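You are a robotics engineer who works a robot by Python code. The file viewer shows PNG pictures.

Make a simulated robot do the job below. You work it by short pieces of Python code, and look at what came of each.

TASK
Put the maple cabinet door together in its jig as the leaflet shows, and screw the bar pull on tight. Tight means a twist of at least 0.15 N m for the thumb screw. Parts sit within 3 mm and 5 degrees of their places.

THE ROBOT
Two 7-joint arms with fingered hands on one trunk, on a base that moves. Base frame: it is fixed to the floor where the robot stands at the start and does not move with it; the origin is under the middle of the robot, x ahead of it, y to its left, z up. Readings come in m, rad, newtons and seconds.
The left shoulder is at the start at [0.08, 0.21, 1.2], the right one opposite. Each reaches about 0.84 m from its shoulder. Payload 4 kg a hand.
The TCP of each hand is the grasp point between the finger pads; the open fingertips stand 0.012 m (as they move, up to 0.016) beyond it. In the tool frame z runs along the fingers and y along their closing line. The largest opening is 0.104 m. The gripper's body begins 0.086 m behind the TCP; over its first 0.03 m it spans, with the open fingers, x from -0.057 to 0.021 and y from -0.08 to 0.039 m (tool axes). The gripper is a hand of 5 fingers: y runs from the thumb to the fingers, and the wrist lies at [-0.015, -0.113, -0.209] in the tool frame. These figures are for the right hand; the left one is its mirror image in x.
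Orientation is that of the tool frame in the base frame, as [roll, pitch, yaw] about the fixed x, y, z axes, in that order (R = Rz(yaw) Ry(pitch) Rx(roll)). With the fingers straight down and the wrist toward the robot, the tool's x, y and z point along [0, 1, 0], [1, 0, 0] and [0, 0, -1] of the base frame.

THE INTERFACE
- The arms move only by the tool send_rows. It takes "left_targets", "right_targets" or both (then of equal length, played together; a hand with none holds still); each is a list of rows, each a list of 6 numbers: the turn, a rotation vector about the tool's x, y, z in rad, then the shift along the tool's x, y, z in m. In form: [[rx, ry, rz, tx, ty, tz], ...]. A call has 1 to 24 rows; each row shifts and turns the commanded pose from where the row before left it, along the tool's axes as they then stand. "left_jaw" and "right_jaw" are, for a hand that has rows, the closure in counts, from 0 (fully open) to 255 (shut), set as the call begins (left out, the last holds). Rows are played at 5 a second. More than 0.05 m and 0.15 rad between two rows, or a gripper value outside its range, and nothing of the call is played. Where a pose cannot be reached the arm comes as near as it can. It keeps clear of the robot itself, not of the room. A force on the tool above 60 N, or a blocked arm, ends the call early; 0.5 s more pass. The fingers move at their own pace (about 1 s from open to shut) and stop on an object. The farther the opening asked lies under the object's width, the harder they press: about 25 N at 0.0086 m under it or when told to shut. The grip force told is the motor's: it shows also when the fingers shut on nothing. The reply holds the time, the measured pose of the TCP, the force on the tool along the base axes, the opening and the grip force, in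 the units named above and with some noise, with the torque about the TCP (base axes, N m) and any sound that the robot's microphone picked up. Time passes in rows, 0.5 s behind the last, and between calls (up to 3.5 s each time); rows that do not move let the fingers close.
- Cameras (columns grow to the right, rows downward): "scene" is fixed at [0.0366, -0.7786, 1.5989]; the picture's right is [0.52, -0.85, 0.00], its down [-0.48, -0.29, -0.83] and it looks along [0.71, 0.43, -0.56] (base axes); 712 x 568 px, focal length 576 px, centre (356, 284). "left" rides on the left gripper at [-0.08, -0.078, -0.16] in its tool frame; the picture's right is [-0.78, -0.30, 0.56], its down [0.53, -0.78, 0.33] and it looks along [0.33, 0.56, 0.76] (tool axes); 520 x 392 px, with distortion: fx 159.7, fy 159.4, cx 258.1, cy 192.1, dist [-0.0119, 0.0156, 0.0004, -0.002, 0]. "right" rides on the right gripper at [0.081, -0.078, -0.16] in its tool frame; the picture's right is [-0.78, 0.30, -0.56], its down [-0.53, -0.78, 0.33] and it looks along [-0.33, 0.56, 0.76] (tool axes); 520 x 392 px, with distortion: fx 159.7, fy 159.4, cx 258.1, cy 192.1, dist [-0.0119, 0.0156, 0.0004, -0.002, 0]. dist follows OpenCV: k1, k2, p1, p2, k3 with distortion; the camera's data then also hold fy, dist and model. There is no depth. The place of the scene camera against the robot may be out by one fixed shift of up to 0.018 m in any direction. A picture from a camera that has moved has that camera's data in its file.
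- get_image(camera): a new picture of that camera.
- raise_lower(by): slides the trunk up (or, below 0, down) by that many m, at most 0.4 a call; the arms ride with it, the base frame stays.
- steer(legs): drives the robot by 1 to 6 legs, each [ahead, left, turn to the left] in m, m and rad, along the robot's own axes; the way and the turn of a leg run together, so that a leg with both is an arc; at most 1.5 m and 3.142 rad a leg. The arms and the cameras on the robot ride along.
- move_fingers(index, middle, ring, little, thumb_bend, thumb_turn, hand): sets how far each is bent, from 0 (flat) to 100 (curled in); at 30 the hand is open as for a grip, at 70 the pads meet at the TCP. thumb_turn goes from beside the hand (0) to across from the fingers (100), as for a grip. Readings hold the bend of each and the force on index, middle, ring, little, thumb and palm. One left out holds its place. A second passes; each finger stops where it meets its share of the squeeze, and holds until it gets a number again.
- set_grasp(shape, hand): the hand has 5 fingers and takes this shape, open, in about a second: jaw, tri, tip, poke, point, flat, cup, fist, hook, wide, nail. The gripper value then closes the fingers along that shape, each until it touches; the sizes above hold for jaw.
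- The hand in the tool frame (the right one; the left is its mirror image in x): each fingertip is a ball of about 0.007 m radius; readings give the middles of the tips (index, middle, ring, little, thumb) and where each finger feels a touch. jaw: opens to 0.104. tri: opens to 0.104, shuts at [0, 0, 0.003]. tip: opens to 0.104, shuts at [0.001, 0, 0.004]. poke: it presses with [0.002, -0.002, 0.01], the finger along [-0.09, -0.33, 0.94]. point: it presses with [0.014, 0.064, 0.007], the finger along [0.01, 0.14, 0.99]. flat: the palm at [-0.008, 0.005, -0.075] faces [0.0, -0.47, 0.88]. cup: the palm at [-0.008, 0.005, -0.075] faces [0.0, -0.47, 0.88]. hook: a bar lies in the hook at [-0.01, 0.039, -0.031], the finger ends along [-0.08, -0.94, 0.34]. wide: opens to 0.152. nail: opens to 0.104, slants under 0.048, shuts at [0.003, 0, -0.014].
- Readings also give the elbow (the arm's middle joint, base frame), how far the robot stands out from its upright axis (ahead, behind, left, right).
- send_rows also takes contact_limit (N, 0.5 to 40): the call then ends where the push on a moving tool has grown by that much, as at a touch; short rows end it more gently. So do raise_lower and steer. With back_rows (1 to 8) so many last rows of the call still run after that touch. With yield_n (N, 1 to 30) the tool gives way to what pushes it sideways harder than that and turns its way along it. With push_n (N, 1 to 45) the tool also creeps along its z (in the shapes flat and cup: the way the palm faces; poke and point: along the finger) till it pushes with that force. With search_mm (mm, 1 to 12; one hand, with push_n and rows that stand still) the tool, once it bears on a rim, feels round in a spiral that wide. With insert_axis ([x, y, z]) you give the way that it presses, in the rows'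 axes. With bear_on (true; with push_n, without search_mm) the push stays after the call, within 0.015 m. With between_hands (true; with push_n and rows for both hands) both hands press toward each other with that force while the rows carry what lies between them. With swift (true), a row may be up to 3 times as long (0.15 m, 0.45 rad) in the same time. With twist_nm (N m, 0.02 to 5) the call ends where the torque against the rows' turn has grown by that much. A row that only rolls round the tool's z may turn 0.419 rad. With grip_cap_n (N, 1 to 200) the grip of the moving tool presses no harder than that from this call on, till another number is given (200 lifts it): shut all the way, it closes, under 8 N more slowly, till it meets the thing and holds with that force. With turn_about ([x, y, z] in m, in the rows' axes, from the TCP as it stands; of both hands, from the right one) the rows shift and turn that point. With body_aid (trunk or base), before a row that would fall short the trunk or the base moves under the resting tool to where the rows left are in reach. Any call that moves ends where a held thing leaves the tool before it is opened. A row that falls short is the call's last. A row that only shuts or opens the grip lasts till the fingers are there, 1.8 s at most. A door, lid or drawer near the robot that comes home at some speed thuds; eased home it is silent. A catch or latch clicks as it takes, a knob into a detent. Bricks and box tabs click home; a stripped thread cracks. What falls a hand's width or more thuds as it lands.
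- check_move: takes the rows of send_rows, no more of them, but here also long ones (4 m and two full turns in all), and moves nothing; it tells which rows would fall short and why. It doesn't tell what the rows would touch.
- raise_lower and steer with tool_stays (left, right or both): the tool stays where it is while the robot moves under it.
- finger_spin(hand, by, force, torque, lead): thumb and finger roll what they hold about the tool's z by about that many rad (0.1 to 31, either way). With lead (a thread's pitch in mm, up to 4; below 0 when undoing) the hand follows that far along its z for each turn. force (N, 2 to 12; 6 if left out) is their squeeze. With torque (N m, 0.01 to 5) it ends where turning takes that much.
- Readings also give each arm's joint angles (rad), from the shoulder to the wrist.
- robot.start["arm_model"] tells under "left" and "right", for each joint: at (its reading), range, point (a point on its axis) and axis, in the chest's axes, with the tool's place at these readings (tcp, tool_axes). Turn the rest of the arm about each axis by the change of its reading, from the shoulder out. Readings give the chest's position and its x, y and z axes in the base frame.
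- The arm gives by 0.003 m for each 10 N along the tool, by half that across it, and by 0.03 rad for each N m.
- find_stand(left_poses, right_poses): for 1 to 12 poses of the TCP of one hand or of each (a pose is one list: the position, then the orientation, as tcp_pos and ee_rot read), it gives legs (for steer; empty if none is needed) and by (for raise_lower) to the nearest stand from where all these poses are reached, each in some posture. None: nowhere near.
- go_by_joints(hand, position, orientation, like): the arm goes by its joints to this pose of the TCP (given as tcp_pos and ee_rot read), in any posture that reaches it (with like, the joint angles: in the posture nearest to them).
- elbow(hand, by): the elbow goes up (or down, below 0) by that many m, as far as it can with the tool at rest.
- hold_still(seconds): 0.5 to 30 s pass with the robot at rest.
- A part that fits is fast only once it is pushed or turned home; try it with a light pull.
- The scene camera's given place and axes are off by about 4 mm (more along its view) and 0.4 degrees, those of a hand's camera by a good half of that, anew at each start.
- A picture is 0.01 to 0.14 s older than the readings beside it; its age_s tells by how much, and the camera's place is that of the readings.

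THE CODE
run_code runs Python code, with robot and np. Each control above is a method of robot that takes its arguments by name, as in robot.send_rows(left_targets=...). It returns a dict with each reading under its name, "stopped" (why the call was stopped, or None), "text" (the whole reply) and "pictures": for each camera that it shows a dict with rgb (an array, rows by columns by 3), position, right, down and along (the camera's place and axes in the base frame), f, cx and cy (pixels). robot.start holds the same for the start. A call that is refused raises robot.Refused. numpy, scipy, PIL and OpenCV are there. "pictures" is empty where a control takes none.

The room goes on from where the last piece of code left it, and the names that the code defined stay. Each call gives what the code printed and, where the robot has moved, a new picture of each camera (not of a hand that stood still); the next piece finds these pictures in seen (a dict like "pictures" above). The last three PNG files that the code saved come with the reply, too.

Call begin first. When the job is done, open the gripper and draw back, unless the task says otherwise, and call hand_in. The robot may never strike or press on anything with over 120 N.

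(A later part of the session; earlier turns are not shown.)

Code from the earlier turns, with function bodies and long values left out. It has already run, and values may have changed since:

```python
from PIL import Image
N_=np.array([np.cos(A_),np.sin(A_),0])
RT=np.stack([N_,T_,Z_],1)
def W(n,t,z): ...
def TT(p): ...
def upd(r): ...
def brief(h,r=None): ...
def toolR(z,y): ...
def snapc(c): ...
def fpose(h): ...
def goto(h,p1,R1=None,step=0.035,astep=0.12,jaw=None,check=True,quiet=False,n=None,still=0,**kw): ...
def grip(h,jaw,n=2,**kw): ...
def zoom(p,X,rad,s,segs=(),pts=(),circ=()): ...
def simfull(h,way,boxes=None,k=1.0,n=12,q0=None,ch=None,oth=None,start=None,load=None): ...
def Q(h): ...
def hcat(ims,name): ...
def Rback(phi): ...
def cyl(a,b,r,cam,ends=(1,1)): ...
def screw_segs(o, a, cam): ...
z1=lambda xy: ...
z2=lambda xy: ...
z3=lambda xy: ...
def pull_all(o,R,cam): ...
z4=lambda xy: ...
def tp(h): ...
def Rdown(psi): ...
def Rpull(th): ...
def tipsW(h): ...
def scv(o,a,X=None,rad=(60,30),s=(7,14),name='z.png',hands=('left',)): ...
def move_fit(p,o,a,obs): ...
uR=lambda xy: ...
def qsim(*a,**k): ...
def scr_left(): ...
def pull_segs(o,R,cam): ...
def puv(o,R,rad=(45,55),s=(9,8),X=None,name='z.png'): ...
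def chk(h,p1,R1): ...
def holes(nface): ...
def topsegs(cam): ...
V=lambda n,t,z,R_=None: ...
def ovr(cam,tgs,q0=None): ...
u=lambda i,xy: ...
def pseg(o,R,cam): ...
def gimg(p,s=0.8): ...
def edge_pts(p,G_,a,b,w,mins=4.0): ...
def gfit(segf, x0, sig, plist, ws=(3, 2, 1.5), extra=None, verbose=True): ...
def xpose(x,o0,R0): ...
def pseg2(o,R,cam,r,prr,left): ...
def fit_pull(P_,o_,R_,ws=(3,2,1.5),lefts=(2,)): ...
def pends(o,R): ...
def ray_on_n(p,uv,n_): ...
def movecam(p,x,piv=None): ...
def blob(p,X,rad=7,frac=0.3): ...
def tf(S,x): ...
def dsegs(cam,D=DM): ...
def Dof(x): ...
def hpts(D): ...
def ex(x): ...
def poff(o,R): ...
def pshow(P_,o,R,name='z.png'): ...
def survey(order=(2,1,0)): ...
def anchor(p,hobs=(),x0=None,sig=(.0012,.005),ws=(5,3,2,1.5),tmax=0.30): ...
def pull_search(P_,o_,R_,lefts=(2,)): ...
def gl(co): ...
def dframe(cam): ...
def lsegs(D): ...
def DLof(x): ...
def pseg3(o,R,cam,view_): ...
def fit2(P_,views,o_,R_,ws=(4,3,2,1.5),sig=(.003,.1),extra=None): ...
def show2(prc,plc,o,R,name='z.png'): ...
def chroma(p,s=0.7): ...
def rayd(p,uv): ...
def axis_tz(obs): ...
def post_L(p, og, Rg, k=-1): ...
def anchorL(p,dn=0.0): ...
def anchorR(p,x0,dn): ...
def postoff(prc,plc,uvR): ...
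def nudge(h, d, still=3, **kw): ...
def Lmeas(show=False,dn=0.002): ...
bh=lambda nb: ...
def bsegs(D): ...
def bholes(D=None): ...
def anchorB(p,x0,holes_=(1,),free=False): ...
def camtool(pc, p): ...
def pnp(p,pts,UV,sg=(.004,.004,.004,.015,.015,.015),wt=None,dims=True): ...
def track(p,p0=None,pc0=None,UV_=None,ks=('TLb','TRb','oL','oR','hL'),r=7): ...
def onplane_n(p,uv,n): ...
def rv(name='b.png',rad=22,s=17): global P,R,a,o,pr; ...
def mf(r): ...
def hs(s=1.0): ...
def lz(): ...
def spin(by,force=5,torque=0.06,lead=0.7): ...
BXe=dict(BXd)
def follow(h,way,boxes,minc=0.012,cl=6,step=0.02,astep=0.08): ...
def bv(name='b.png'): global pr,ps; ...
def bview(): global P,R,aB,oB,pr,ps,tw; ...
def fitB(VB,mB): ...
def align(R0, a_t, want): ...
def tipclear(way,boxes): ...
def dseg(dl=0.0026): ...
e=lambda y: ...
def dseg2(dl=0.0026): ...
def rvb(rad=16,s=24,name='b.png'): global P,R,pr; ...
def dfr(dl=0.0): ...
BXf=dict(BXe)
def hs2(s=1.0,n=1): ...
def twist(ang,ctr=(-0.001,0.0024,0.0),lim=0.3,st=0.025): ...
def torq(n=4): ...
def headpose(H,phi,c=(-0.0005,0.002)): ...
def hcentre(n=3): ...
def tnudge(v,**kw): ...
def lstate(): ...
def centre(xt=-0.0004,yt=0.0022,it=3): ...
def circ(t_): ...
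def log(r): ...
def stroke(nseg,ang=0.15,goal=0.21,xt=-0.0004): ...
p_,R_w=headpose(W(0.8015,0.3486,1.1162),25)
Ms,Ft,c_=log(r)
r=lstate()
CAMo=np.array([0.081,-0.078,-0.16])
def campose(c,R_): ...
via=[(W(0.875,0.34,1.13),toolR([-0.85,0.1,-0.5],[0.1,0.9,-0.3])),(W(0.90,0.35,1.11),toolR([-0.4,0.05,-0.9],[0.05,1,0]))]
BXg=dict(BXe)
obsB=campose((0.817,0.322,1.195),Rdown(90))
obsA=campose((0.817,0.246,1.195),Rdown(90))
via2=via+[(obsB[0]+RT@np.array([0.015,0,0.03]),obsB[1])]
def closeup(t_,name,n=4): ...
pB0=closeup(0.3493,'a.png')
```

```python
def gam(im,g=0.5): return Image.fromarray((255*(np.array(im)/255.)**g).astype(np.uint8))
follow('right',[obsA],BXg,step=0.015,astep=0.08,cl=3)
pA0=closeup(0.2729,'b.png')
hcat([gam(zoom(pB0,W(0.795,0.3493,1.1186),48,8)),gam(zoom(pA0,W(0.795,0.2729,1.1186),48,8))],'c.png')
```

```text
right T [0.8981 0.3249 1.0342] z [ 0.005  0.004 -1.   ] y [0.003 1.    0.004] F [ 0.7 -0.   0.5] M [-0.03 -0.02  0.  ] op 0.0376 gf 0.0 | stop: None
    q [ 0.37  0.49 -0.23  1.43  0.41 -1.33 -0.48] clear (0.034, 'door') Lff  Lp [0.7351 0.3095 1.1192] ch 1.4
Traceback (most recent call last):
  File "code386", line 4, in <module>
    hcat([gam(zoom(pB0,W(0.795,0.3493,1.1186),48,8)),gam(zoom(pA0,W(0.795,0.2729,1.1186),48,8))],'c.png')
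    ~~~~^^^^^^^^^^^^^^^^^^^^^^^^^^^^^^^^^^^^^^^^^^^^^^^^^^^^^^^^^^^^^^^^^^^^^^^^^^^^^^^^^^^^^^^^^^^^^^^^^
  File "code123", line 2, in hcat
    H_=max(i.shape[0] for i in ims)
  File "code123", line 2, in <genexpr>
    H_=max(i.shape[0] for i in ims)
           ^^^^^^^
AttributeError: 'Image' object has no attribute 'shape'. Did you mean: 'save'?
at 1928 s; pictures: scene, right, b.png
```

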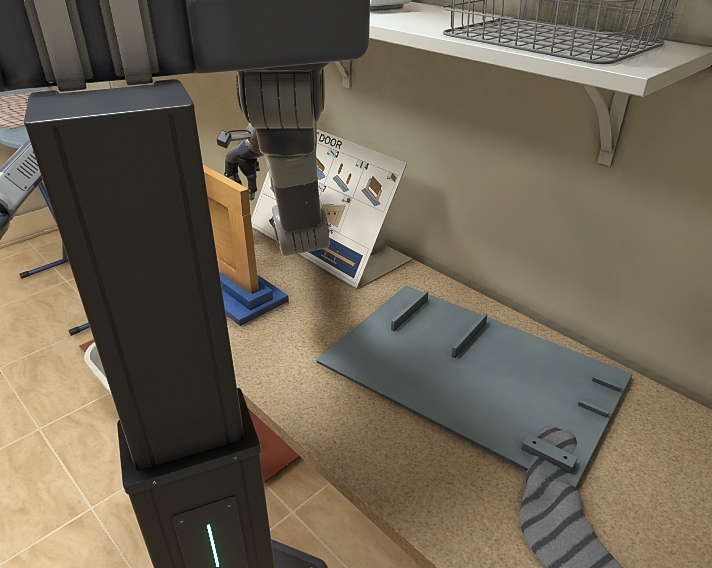

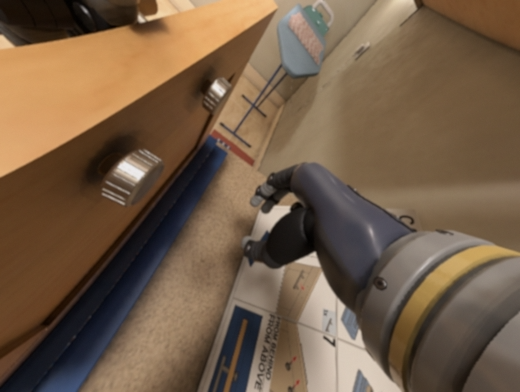

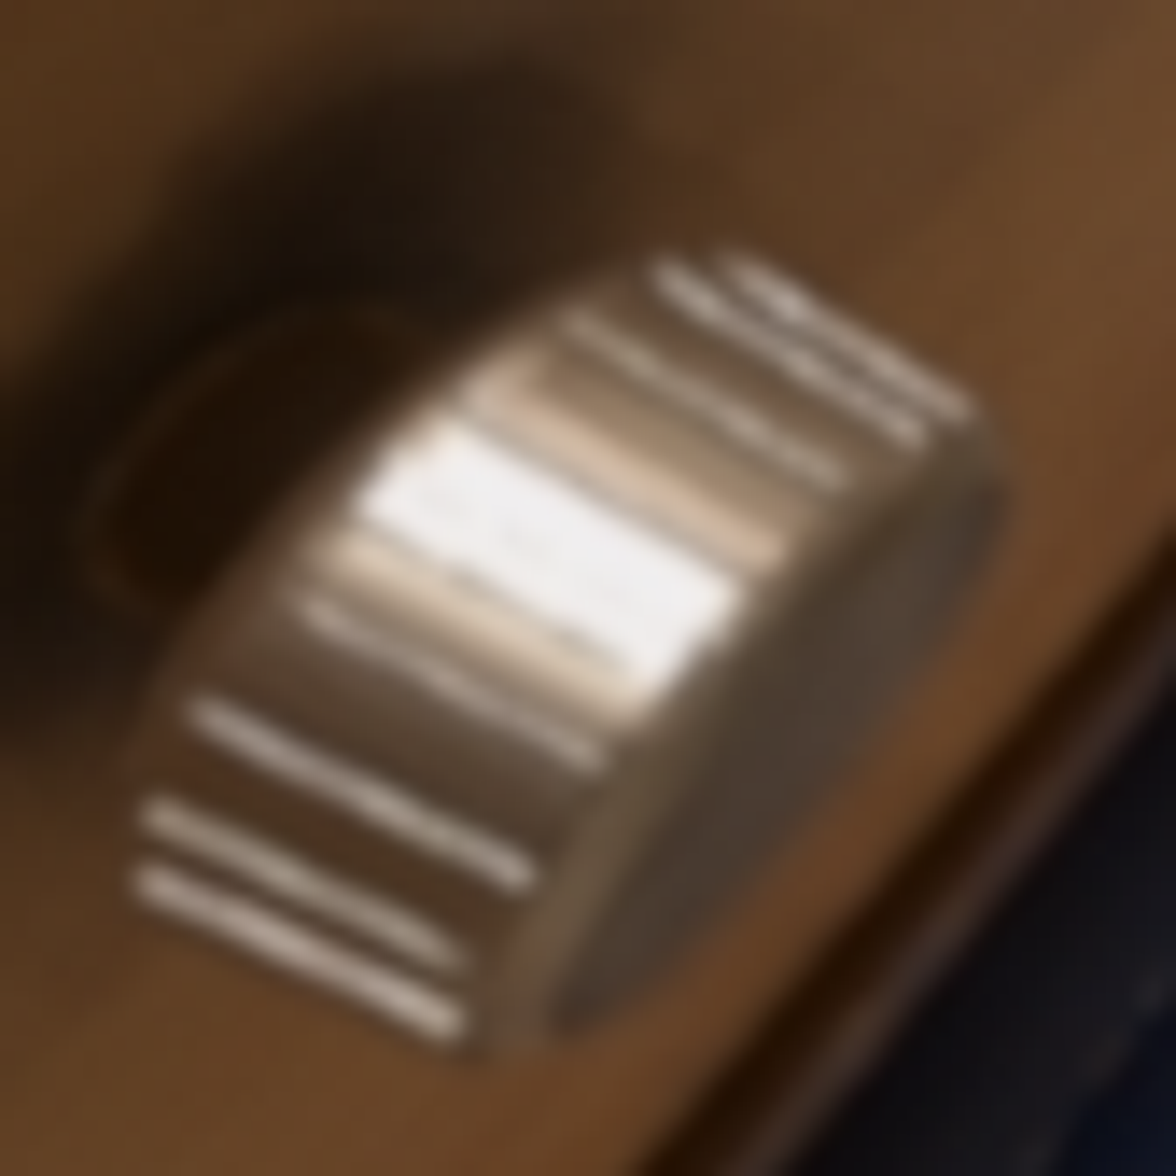

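```python
def gam(im,g=0.5): return (255*(np.array(im)/255.)**g).astype(np.uint8)
obsE=campose((0.797,0.225,1.2),Rdown(90))
print(qsim('right',[obsE],boxes=BXg))
follow('right',[obsE],BXg,step=0.008,astep=0.08,cl=3)
pE=closeup(0.2729,'b.png')
hcat([gam(zoom(pE,W(0.793,0.2729,1.1186),42,9)),gam(zoom(pE,W(0.793,0.3493,1.1186),27,14))],'c.png')
```

```text
(array([ 0.3782,  0.4237, -0.2313,  1.5419,  0.4013, -1.3769, -0.4693]), array([[0.034 , 0.042 , 0.    , 0.6302]]))
right T [0.878  0.3031 1.0407] z [ 0.005  0.004 -1.   ] y [0.003 1.    0.004] F [-0.9 -0.1 -0.2] M [0.03 0.01 0.01] op 0.0376 gf 0.1 | stop: None
    q [ 0.37  0.41 -0.23  1.56  0.39 -1.38 -0.46] clear (0.032, 'door') Lff  Lp [0.7352 0.3095 1.1191] ch 1.4
at 1930 s; pictures: scene, right, b.png, c.png
```

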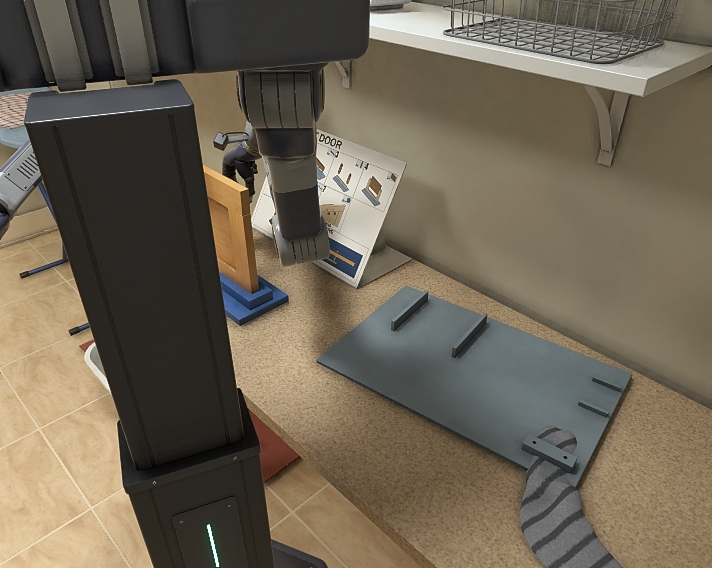

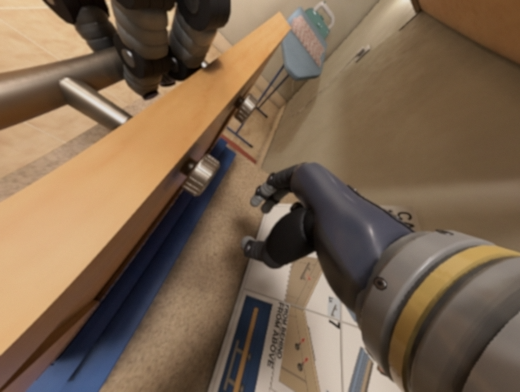

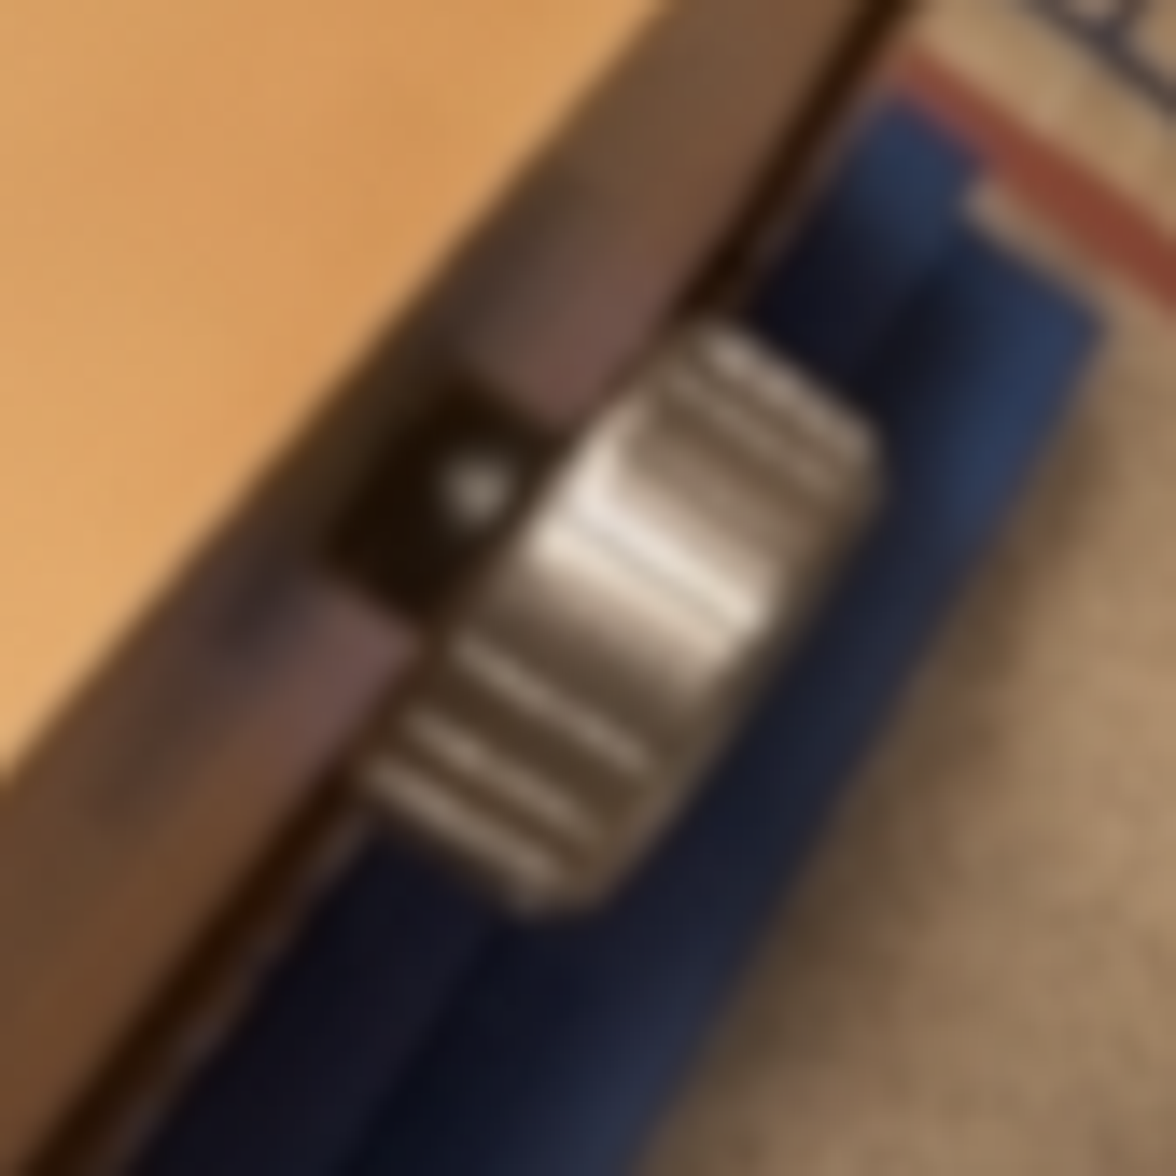

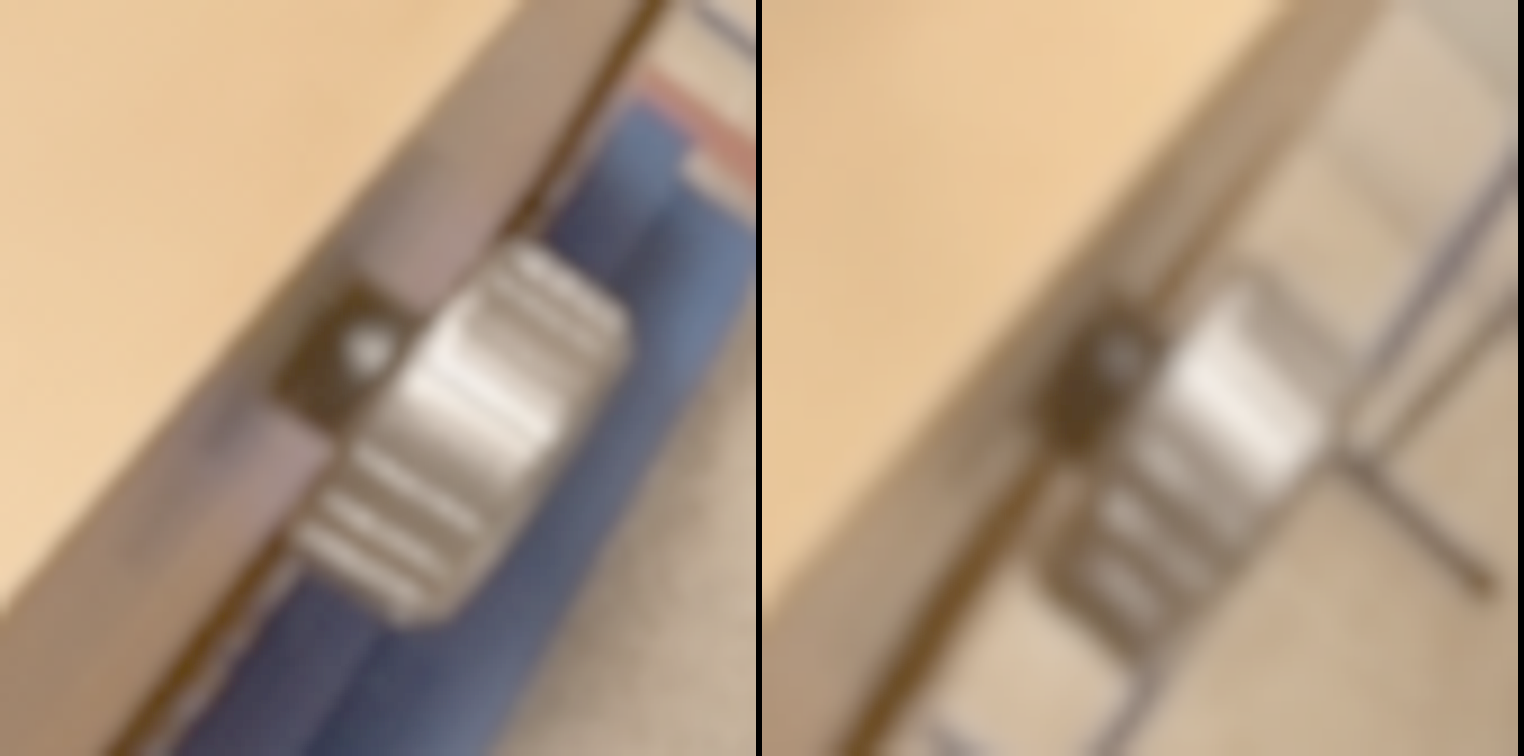

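```python
HA=W(0.8015,0.2722,1.1162)
def viaT(t_): return [(W(0.90,t_+0.02,1.11),toolR([-0.4,0.05,-0.9],[0.05,1,0])),(W(0.875,t_,1.13),toolR([-0.85,0.1,-0.5],[0.1,0.9,-0.3]))]
w_=[(obsE[0]+RT@np.array([0.03,0,0.03]),obsE[1])]+viaT(0.272)+[headpose(HA+N_*0.026,25)]
out=simfull('right',w_,boxes=BXg)
out=simfull('right',[headpose(HA,a_) for a_ in(25,10,50,80,95)],boxes=BXf,q0=out[0],start=w_[-1])
ok=follow('right',w_,BXg,step=0.015,astep=0.08,cl=3,minc=0.003)
rv()
```

```text
sim [ 0.42  0.52 -0.2   1.51  0.44 -1.46 -0.5 ] clear (0.036, 'door') other 0.055 err 0.0001 jm 0.55
  sim [ 0.46  0.62 -0.04  1.4   0.75 -1.65 -0.39] clear (0.047, 'wshelf') other 0.085 err 0.0002 jm 0.36
  sim [ 0.46  0.6   0.14  1.28  0.96 -1.81  0.07] clear (0.049, 'wshelf') other 0.077 err 0.0002 jm 0.20
  sim [ 0.4   0.59  0.22  0.96  1.17 -1.9   0.24] clear (0.011, 'headB') other 0.036 err 0.0001 jm 0.11
  sim [ 0.34  0.52  0.22  1.07  1.19 -1.87  0.28] clear (0.023, 'leaf12') other 0.025 err 0.0000 jm 0.11
  sim [ 0.33  0.5   0.26  0.99  1.31 -1.85  0.02] clear (0.031, 'leaf10') other 0.011 err 0.0001 jm 0.14
  sim [ 0.35  0.6   0.15  1.1   1.02 -1.98  0.68] clear (0.035, 'leaf11') other 0.014 err 0.0000 jm 0.03
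  sim [ 0.55  0.77 -0.41  0.96  1.21 -2.01  1.17] clear (0.055, 'brL3') other 0.027 err 0.0002 jm 0.00
  sim [ 0.6   0.92 -0.71  0.83  1.42 -2.01  1.37] clear (0.045, 'brL3') other 0.015 err 0.0002 jm 0.00
right T [0.9088 0.3026 1.0717] z [ 0.    -0.001 -1.   ] y [-0.005  1.    -0.001] F [-0.3 -0.4 -0.2] M [-0.01  0.04 -0.03] op 0.0376 gf 0.1 | stop: None
    q [ 0.44  0.52 -0.24  1.53  0.45 -1.46 -0.49] clear (0.055, 'door') Lff  Lp [0.7353 0.3095 1.119 ] ch 1.4
right T [0.8998 0.2913 1.1068] z [-0.406  0.051 -0.912] y [0.065 0.998 0.027] F [ 0.3 -0.2  0.1] M [ 0.01 -0.01  0.  ] op 0.0376 gf 0.1 | stop: None
    q [ 0.48  0.61 -0.08  1.42  0.76 -1.64 -0.37] clear (0.048, 'wshelf') Lff  Lp [0.7355 0.3095 1.119 ] ch 1.4
right T [0.8742 0.2726 1.1317] z [-0.856  0.101 -0.507] y [ 0.25   0.939 -0.235] F [-0.2 -1.4  0. ] M [-0.02 -0.01  0.  ] op 0.0376 gf 0.0 | stop: None
    q [ 0.47  0.59  0.11  1.3   0.97 -1.8   0.09] clear (0.055, 'door') Lff  Lp [0.7356 0.3094 1.1191] ch 1.4
right T [0.8266 0.2719 1.1175] z [-1.    -0.002  0.004] y [-0.004  0.908 -0.419] F [ 0.1  1.1 -0.8] M [-0.03 -0.01  0.  ] op 0.0376 gf 0.1 | stop: None
    q [ 0.4   0.58  0.2   0.98  1.19 -1.89  0.24] clear (0.007, 'headB') Lff  Lp [0.7354 0.3094 1.1191] ch 1.4
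at 1940 s; pictures: scene, right, b.png
```

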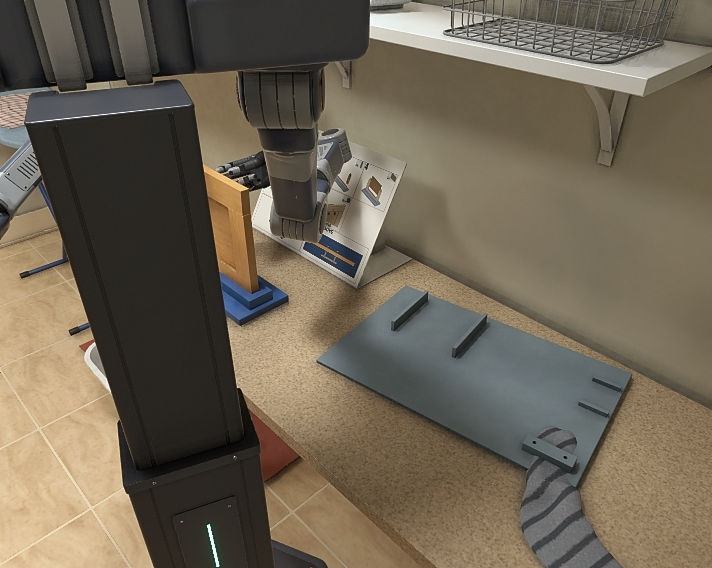

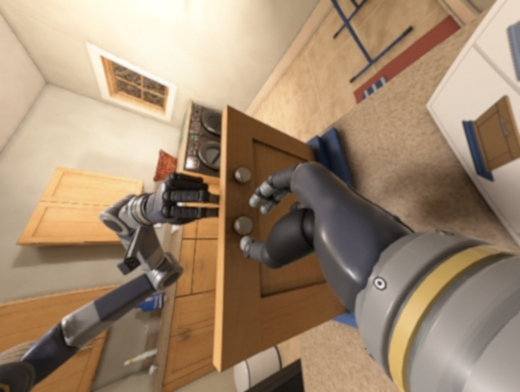

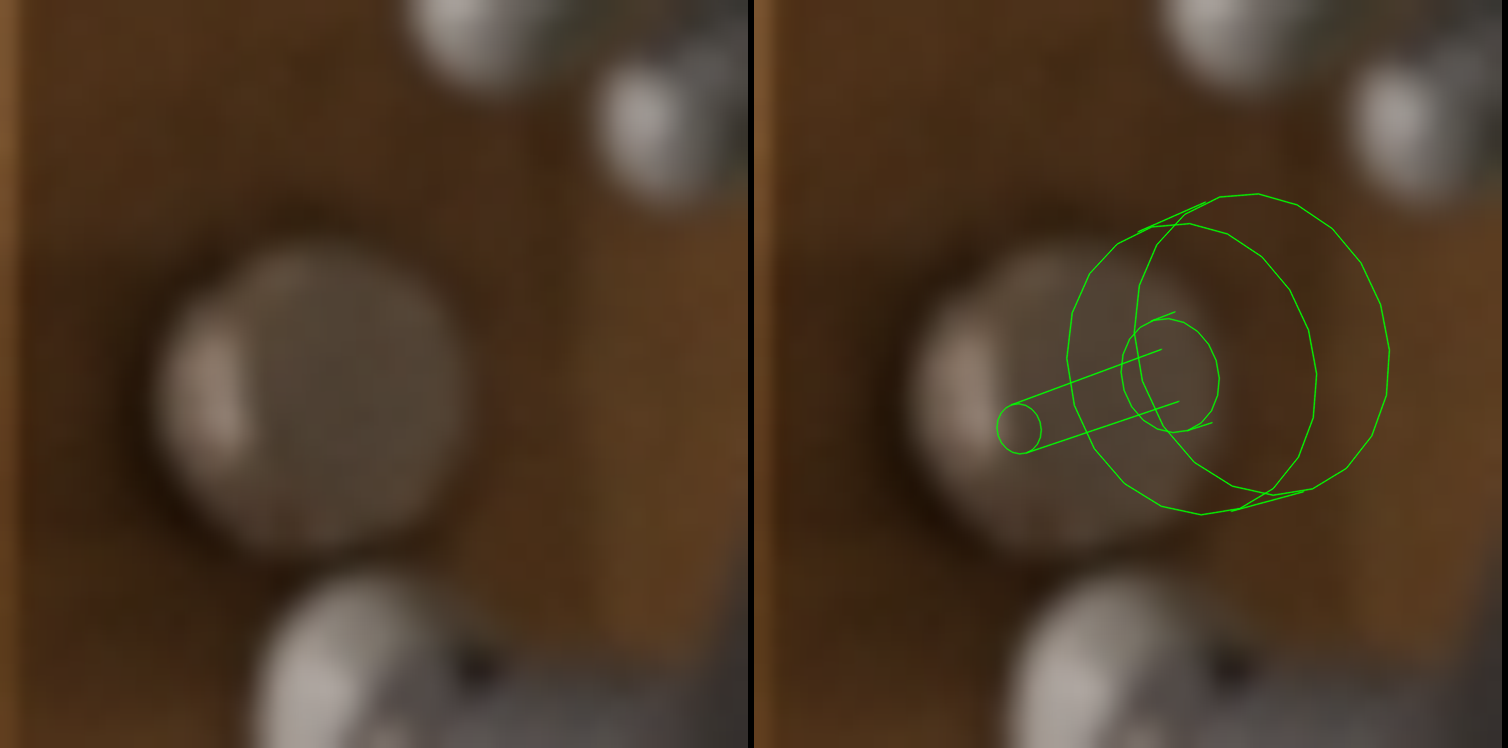

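```python
r=upd(robot.elbow(hand='right',by=0.06)); print(r['stopped'],np.round(Q('right'),2)); brief('right')
p_,R_w=headpose(HA,25); r=goto('right',p_,R_w,step=0.002,astep=0.08,contact_limit=1.5,still=2)
rv(name='a.png')
c=centre(xt=-0.0002,yt=0.0016,it=3); rv()
P,R=fpose('right'); out=simfull('right',[(P,Rback(a_)) for a_ in(10,50,80,95)],boxes=BXf)
```

```text
None [ 1.05  0.85 -1.29  0.98  2.17 -1.4   0.19]
right T [0.828  0.2711 1.1187] z [-1.    -0.001  0.002] y [-0.001  0.908 -0.419] F [-0.   0.8  0.5] M [-0.   -0.03  0.01] op 0.0374 gf 0.1 | stop: None
right T [0.8    0.2686 1.1174] z [-1.    -0.001  0.002] y [-0.001  0.908 -0.419] F [ 0.9 -0.1  0.9] M [-0.01 -0.    0.02] op 0.0374 gf 0.0 | stop: None
  > right_mean force (n t z) [ 0.44 -0.41  0.21]
right T [0.8001 0.2704 1.1171] z [-1.     0.002  0.002] y [ 0.     0.907 -0.42 ] F [ 0.2  2.4 -0.3] M [ 0.01 -0.02 -0.06] op 0.0139 gf 6.4 | stop: None
  > left_mean force (n t z) [ 0.06 -1.11  0.07]
  > right_mean force (n t z) [ 0.27  1.39 -0.07]
  fingers [4.6, 3.9, 0.1, 0.1, 5.5, 0.1] bend [63.0, 64.0, 100.0, 100.0, 64.0, 100.0] tips [[9.5, 15.8, 3.5], [-8.2, 14.1, 4.0], [-24.7, -6.4, -63.7], [-36.8, -5.8, -68.9], [0.0, -13.4, 3.0]]
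   head centre mm [ 1.8  2.  10.8] touch z [4.2 3.7 3.1] tips z [3.5, 4.0, 3.0]
   phi 24.9  Mn -0.038 (sd 0.000) M [-0.052 -0.06 ] FR [-0.   2.3 -0.1] FL [ 0.8 -2.   0.3] ff [4.4, 3.8, 5.5] touch [[7.4, 11.5, 4.3], [-5.1, 10.0, 2.9], [1.1, -8.9, 3.3]]
right T [0.8002 0.2699 1.1172] z [-1.    -0.     0.004] y [-0.002  0.908 -0.418] F [-0.5  0.7  0.1] M [ 0.03 -0.    0.03] op 0.0345 gf 0.1 | stop: None
  > left_mean force (n t z) [ 0.71 -0.6   0.07]
  fingers [0.0, 0.0, 0.0, 0.0, 0.0, 0.0] bend [56.0, 56.0, 96.0, 96.0, 56.0, 100.0] tips [[9.4, 23.9, 4.0], [-7.7, 23.8, 4.0], [-24.6, -7.0, -56.3], [-36.6, -8.2, -62.3], [-0.3, -25.7, 2.3]]
right T [0.8001 0.2698 1.1182] z [-1.    -0.     0.004] y [-0.002  0.908 -0.418] F [0.3 0.6 0.1] M [-0.01  0.03  0.01] op 0.0345 gf 0.0 | stop: None
  > right_mean force (n t z) [ 0.37  0.48 -0.4 ]
right T [0.8002 0.2699 1.1181] z [-1.    -0.     0.004] y [-0.002  0.908 -0.418] F [-0.   1.3  0. ] M [-0.01 -0.   -0.04] op 0.0132 gf 4.1 | stop: None
  > left_mean force (n t z) [ 0.43 -1.09 -0.07]
  > right_mean force (n t z) [0.04 0.75 0.06]
  fingers [3.0, 2.5, 0.1, 0.0, 3.7, 0.0] bend [63.0, 64.0, 99.0, 100.0, 65.0, 100.0] tips [[8.8, 14.9, 4.0], [-9.3, 14.7, 4.1], [-25.3, -6.6, -61.5], [-36.5, -7.6, -66.9], [-0.2, -14.6, 3.2]]
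   head centre mm [-0.1  1.5 10.6] touch z [4.  4.1 2.8] tips z [3.8, 4.5, 3.1]
   phi 24.9  Mn -0.029 (sd 0.000) M [-0.008 -0.04 ] FR [-0.7  2.2 -0.2] FL [ 1.1 -1.8 -0.1] ff [4.1, 3.5, 4.7] touch [[6.1, 9.9, 3.3], [-6.2, 10.3, 3.5], [-0.3, -9.1, 3.1]]
right T [0.8002 0.2697 1.1182] z [-1.    -0.     0.004] y [-0.002  0.907 -0.421] F [-0.9 -0.1 -0.2] M [ 0.01  0.   -0.01] op 0.0345 gf 0.0 | stop: None
  > left_mean force (n t z) [ 0.74 -0.97  0.  ]
  > right_mean force (n t z) [-0.1   0.75 -0.34]
  fingers [0.1, 0.0, 0.0, 0.0, 0.0, 0.0] bend [57.0, 57.0, 95.0, 97.0, 56.0, 100.0] tips [[7.9, 23.6, 4.1], [-9.5, 24.8, 4.7], [-25.2, -8.2, -55.3], [-35.8, -8.6, -63.4], [0.1, -25.7, 2.6]]
right T [0.8002 0.2697 1.1182] z [-1.    -0.     0.004] y [-0.002  0.907 -0.421] F [-0.   0.4 -0.1] M [ 0.03 -0.01 -0.01] op 0.0345 gf 0.1 | stop: None
right T [0.8003 0.2696 1.1179] z [-1.    -0.     0.004] y [-0.002  0.907 -0.421] F [-0.5  0.1 -0.5] M [ 0.02 -0.01 -0.01] op 0.0165 gf 3.9 | stop: None
  > left_mean force (n t z) [ 0.47 -0.52  0.14]
  fingers [1.7, 2.3, 0.0, 0.1, 2.9, 0.1] bend [63.0, 63.0, 99.0, 100.0, 64.0, 100.0] tips [[8.9, 15.7, 4.0], [-8.8, 16.2, 3.6], [-24.7, -7.6, -60.6], [-36.6, -7.6, -66.9], [-0.1, -14.7, 2.5]]
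   head centre mm [ 1.5  2.1 11. ] touch z [3.8 3.8 2.8] tips z [4.0, 3.6, 3.6]
   phi 24.9  Mn 0.020 (sd 0.000) M [-0.036  0.01 ] FR [0.1 1.1 0.2] FL [ 1.1 -0.9  0.4] ff [1.8, 2.1, 2.7] touch [[6.3, 12.0, 4.1], [-4.9, 11.2, 3.8], [0.8, -8.6, 3.3]]
  sim [ 1.05  0.72 -1.22  1.    2.19 -1.39 -0.06] clear (0.032, 'leaf10') other 0.010 err 0.0001 jm 0.61
  sim [ 1.04  0.96 -1.42  1.1   2.07 -1.38  0.7 ] clear (0.035, 'leaf11') other 0.013 err 0.0000 jm 0.63
  sim [ 0.88  1.14 -1.5   0.97  2.1  -1.55  1.13] clear (0.056, 'wshelf') other 0.027 err 0.0002 jm 0.45
  sim [ 0.76  1.2  -1.54  0.84  2.14 -1.69  1.3 ] clear (0.039, 'wshelf') other 0.015 err 0.0001 jm 0.32
at 1965 s; pictures: scene, right, a.png, b.png
```

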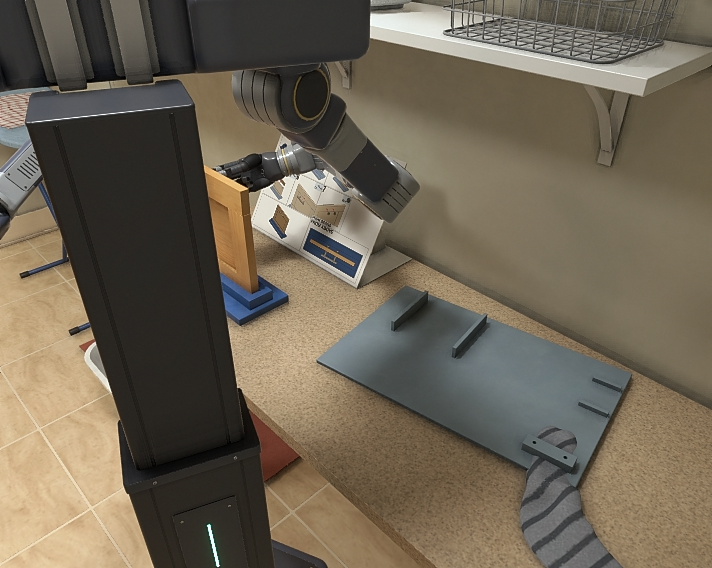

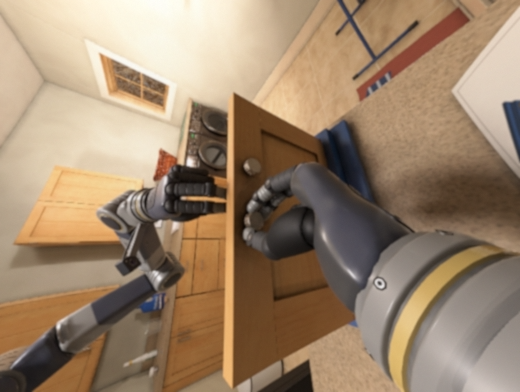

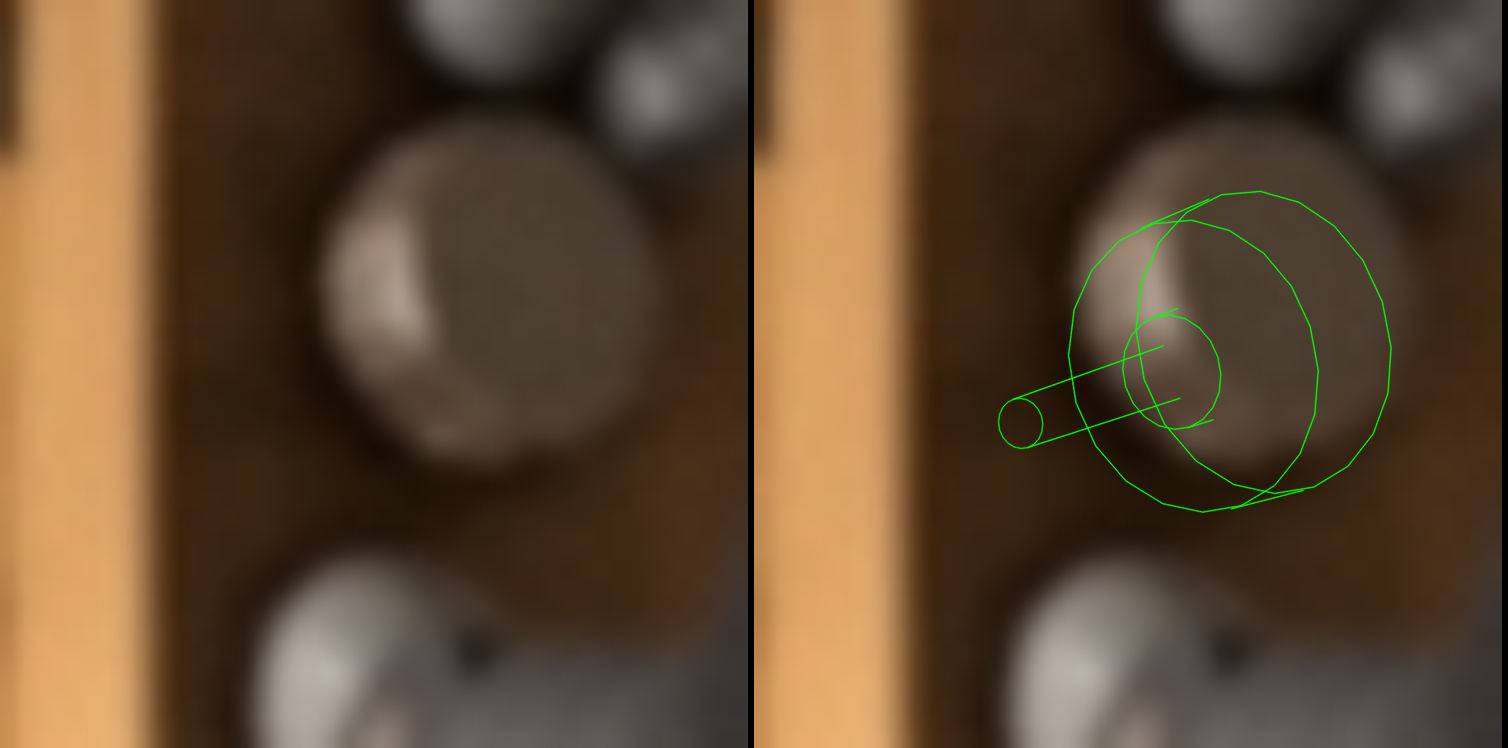

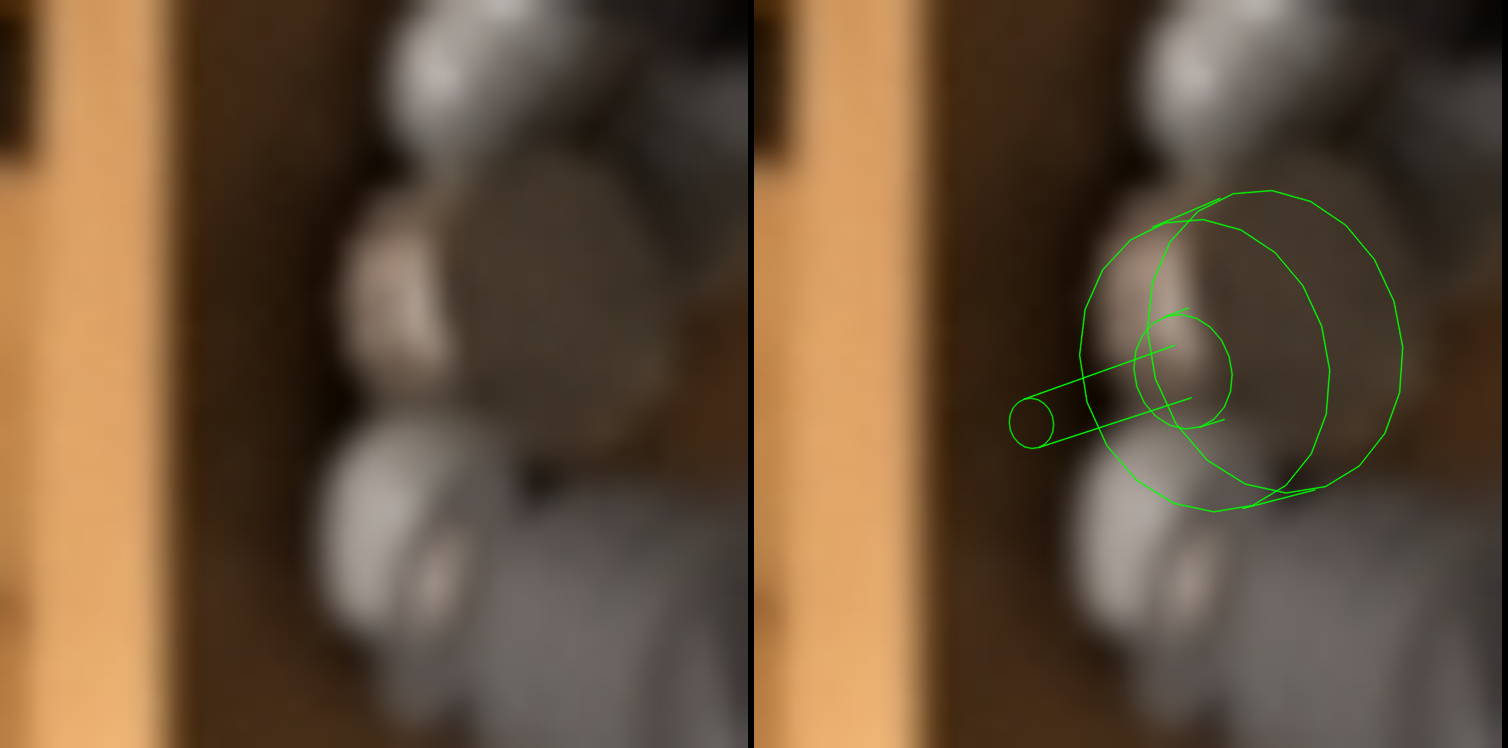

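```python
r=grip('right',172,3); tnudge([0.0010,0.0009,0],still=2)
r=grip('right',255,4,grip_cap_n=8); c=hcentre(2)
r=grip('right',255,3,grip_cap_n=30); log(r)
hist=stroke(7)
r=grip('right',168,3); r=hs2(0.5,1); rv()
```

```text
right T [0.8003 0.2694 1.118 ] z [-1.    -0.     0.004] y [-0.002  0.907 -0.421] F [-0.3  0.7  0.9] M [0.01 0.01 0.01] op 0.033 gf 0.1 | stop: None
  > left_mean force (n t z) [ 0.73 -0.38 -0.16]
  fingers [0.1, 0.0, 0.1, 0.0, 0.0, 0.0] bend [57.0, 57.0, 96.0, 96.0, 57.0, 100.0] tips [[9.1, 23.6, 3.9], [-8.6, 24.4, 3.5], [-24.6, -5.5, -56.0], [-36.5, -8.0, -62.4], [0.3, -25.5, 3.3]]
right T [0.7991 0.2718 1.1193] z [-1.    -0.     0.004] y [-0.002  0.907 -0.421] F [-0.2  0.  -0.5] M [ 0.    0.02 -0.02] op 0.033 gf 0.0 | stop: None
  > left_mean force (n t z) [ 0.75 -0.34 -0.21]
right T [0.799  0.2722 1.1191] z [-1.    -0.     0.002] y [-0.001  0.908 -0.419] F [-0.8  1.  -0.1] M [-0.01 -0.04 -0.01] op 0.0156 gf 7.8 | stop: None
  > left_mean force (n t z) [ 0.46 -1.33 -0.1 ]
  > right_mean force (n t z) [ 0.06  1.37 -0.03]
  fingers [3.3, 4.4, 0.0, 0.1, 5.3, 0.0] bend [65.0, 64.0, 100.0, 100.0, 63.0, 100.0] tips [[8.6, 13.0, 4.2], [-8.8, 14.6, 3.2], [-25.5, -6.0, -64.2], [-36.9, -6.3, -69.1], [-0.2, -16.3, 1.7]]
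   head centre mm [-1.1  0.8 10.9] touch z [4.  3.6 1.8] tips z [4.2, 4.2, 1.7]
right T [0.7991 0.272  1.1192] z [-1.     0.001  0.003] y [-0.001  0.908 -0.419] F [ 0.4  2.3 -0.6] M [ 0.01 -0.01 -0.02] op 0.0125 gf 18.2 | stop: None
  > left_mean force (n t z) [ 0.92 -1.79 -0.1 ]
  > right_mean force (n t z) [-0.37  2.14  0.37]
  fingers [10.1, 12.4, 0.0, 0.0, 17.9, 0.0] bend [65.0, 65.0, 100.0, 100.0, 63.0, 100.0] tips [[8.6, 13.0, 4.2], [-9.6, 13.5, 3.6], [-24.9, -3.6, -65.2], [-37.0, -6.7, -71.1], [-0.3, -15.1, 2.3]]
   phi 25  M_screw 0.009  F tool [ 0.4  2.3 -0.4] c [-1.1  1.2] ff [10.1, 12.4, 17.9] FL [ 0.4 -1.2  0.2]
   phi 33  M_screw -0.003  F tool [0.5 1.5 0.9] c [-2.1  0.8] ff [8.3, 10.2, 16.6] FL [ 1.5 -1.3  0.9]
   phi 42  M_screw -0.001  F tool [ 2.4  0.9 -0.1] c [-1.4  1.1] ff [9.7, 9.5, 15.4] FL [ 1.8 -2.8  0.1]
   phi 51  M_screw 0.035  F tool [ 3.  -0.5  0. ] c [-1.4  0.8] ff [13.4, 14.3, 22.7] FL [ 1.3 -0.6  0. ]
   phi 59  M_screw 0.028  F tool [ 2.6 -0.6  1.3] c [-0.7  0.6] ff [10.8, 10.7, 18.9] FL [ 1.3 -2.1 -0.1]
   phi 68  M_screw 0.029  F tool [ 3.3 -0.7  1.3] c [-0.6  1.2] ff [10.6, 10.2, 21.5] FL [ 1.5 -1.8  1.1]
   phi 77  M_screw 0.010  F tool [ 3.2 -1.7  1. ] c [-1.8  0.9] ff [10.4, 10.3, 22.3] FL [ 1.6 -2.8  0.2]
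   phi 85  M_screw 0.036  F tool [ 4.4 -2.   0. ] c [0.4 0.9] ff [15.9, 17.0, 23.1] FL [ 1.6 -1.1  1. ]
right T [0.7992 0.2728 1.1179] z [-1.     0.002  0.002] y [-0.002  0.084 -0.996] F [ 0.3  0.2 -0.6] M [ 0.   -0.01  0.  ] op 0.0363 gf 0.1 | stop: None
  > left_mean force (n t z) [ 0.76 -0.66 -0.07]
  > right_mean force (n t z) [-0.13  0.6  -0.34]
  fingers [0.0, 0.1, 0.1, 0.1, 0.0, 0.0] bend [56.0, 56.0, 95.0, 96.0, 54.0, 100.0] tips [[8.1, 24.8, 3.4], [-8.4, 24.2, 4.3], [-25.3, -7.0, -56.2], [-36.1, -8.2, -62.1], [-0.2, -25.5, 2.1]]
   hold: L [0.37 0.02 0.07] R [-0.26 -0.23 -0.04] ML [-0.022  0.005  0.03 ] MR [-0.017 -0.015  0.03 ] ff [0.1, 0.0, 0.0, 0.0, 0.1, 0.2] touch []
at 1983 s; pictures: scene, right, b.png
```

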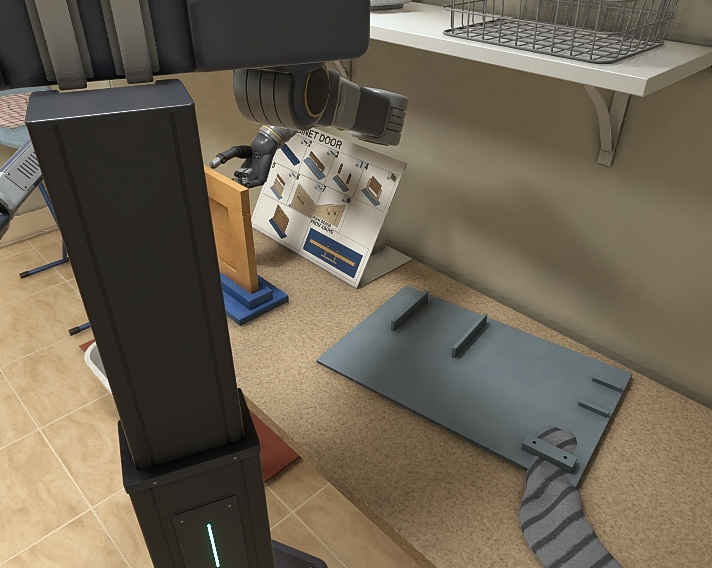

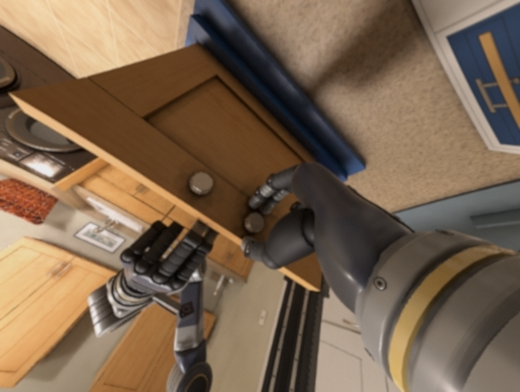

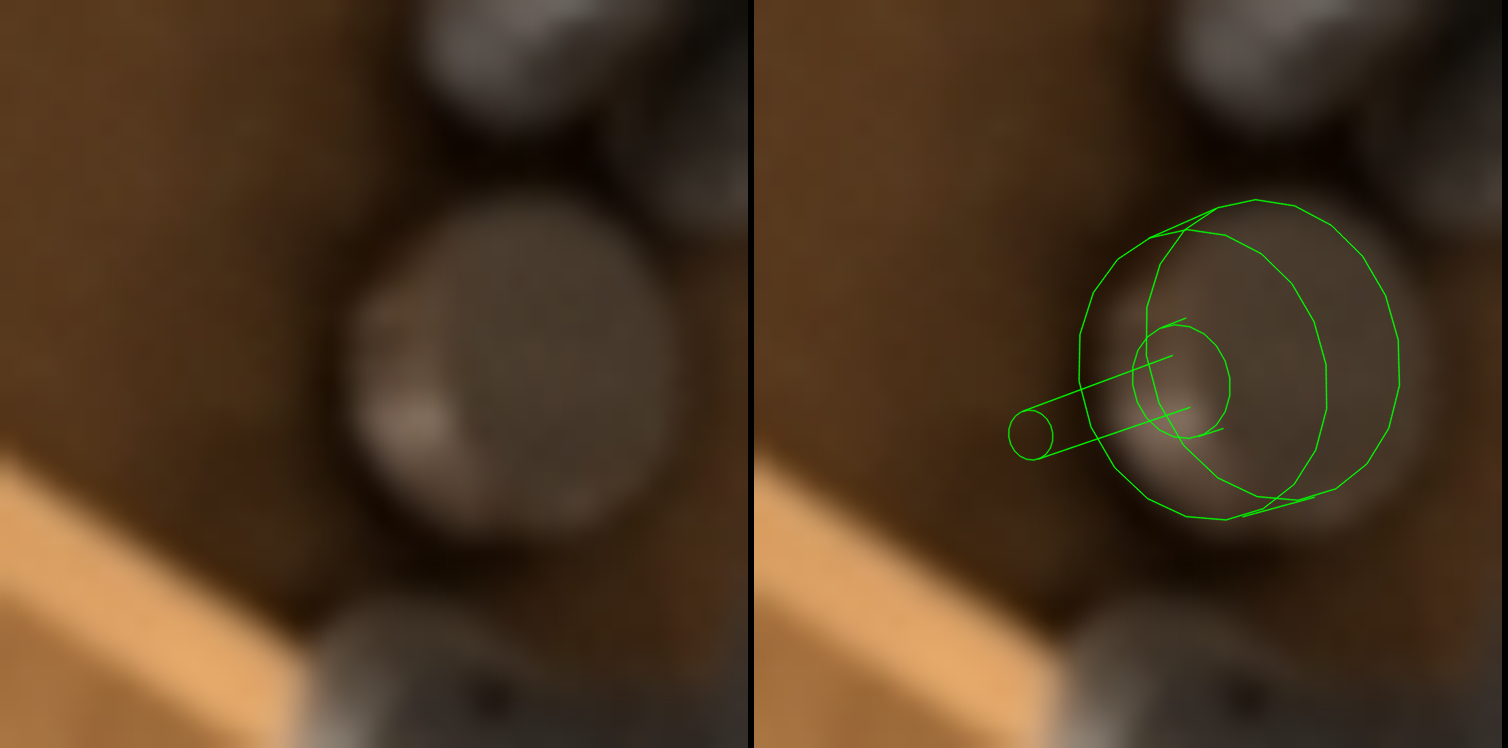

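```python
def swing(H,phi0,c=(-0.0002,0.0014)):
    y=RT.T@fpose('right')[1][:,1]; phi=np.degrees(np.arctan2(-y[2],y[1]))
    for a_ in np.linspace(phi,phi0,4)[1:]:
        p_,R_w=headpose(H,a_,c); r=goto('right',p_,R_w,step=0.003,astep=0.1,contact_limit=3,quiet=True)
        if r['stopped']: print(r['stopped']); return False
    upd(robot.hold_still(seconds=0.5)); return True
import io,contextlib
def q_(f,*a,**k):
    with contextlib.redirect_stdout(io.StringIO()): return f(*a,**k)
def take(xt=-0.0002,yt=0.0013):
    for i in range(3):
        q_(grip,'right',255,4,grip_cap_n=8); c=hcentre(3)
        if c is None: return None
        if abs(c[0]-xt)<0.0009 or i==2: break
        q_(grip,'right',172,3); q_(tnudge,[0.7*(c[0]-xt),0.5*(c[1]-yt),0],still=2)
    r=q_(grip,'right',255,3,grip_cap_n=30); log(r); return c
HA=W(0.7998,0.2725,1.1176)
swing(HA,25); c=take()
hist=stroke(7)
r=q_(grip,'right',168,3); r=hs2(0.5,1); rv()
```

```text
head centre mm [-0.7  0.4 10.8] touch z [5.2 3.9 3.1] tips z [4.8, 3.0, 3.2]
   phi 25  M_screw 0.020  F tool [3.8 1.7 0.6] c [-1.1  1. ] ff [19.1, 14.4, 21.6] FL [ 2.3 -2.3 -0.1]
   phi 34  M_screw -0.056  F tool [0.7 1.8 1.2] c [-0.1  0.3] ff [12.4, 13.1, 22.4] FL [ 2.1 -1.8 -0.1]
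   phi 42  M_screw 0.006  F tool [ 3.  -0.7  1.5] c [-3.2  0.8] ff [12.8, 11.4, 23.0] FL [ 3.5 -2.8 -0.1]
   phi 51  M_screw 0.019  F tool [4.1 0.4 1.2] c [-2.9  1.1] ff [13.7, 10.8, 23.0] FL [ 1.5 -2.7 -1.1]
   phi 59  M_screw 0.023  F tool [0.9 1.2 1.7] c [-0.6  0.9] ff [16.3, 13.8, 17.2] FL [ 3.2 -1.3  0.1]
   phi 68  M_screw 0.033  F tool [ 5.  -2.2  0.1] c [-3.   0.9] ff [25.7, 20.8, 20.7] FL [ 1.2 -2.3  0. ]
   phi 76  M_screw 0.083  F tool [5.5 0.2 1.5] c [-3.5  1.2] ff [26.3, 21.3, 20.2] FL [ 2.  -4.4  0. ]
   phi 85  M_screw 0.115  F tool [ 4.1 -0.9  1.6] c [-3.6  1.2] ff [25.5, 21.2, 20.6] FL [ 2.1 -3.4 -0.1]
   hold: L [ 0.37 -0.3   0.44] R [-0.24 -0.29  0.2 ] ML [ 0.012 -0.007  0.03 ] MR [0.014 0.024 0.   ] ff [0.0, 0.1, 0.0, 0.1, 0.0, 0.1] touch []
at 2004 s; pictures: scene, b.png
```

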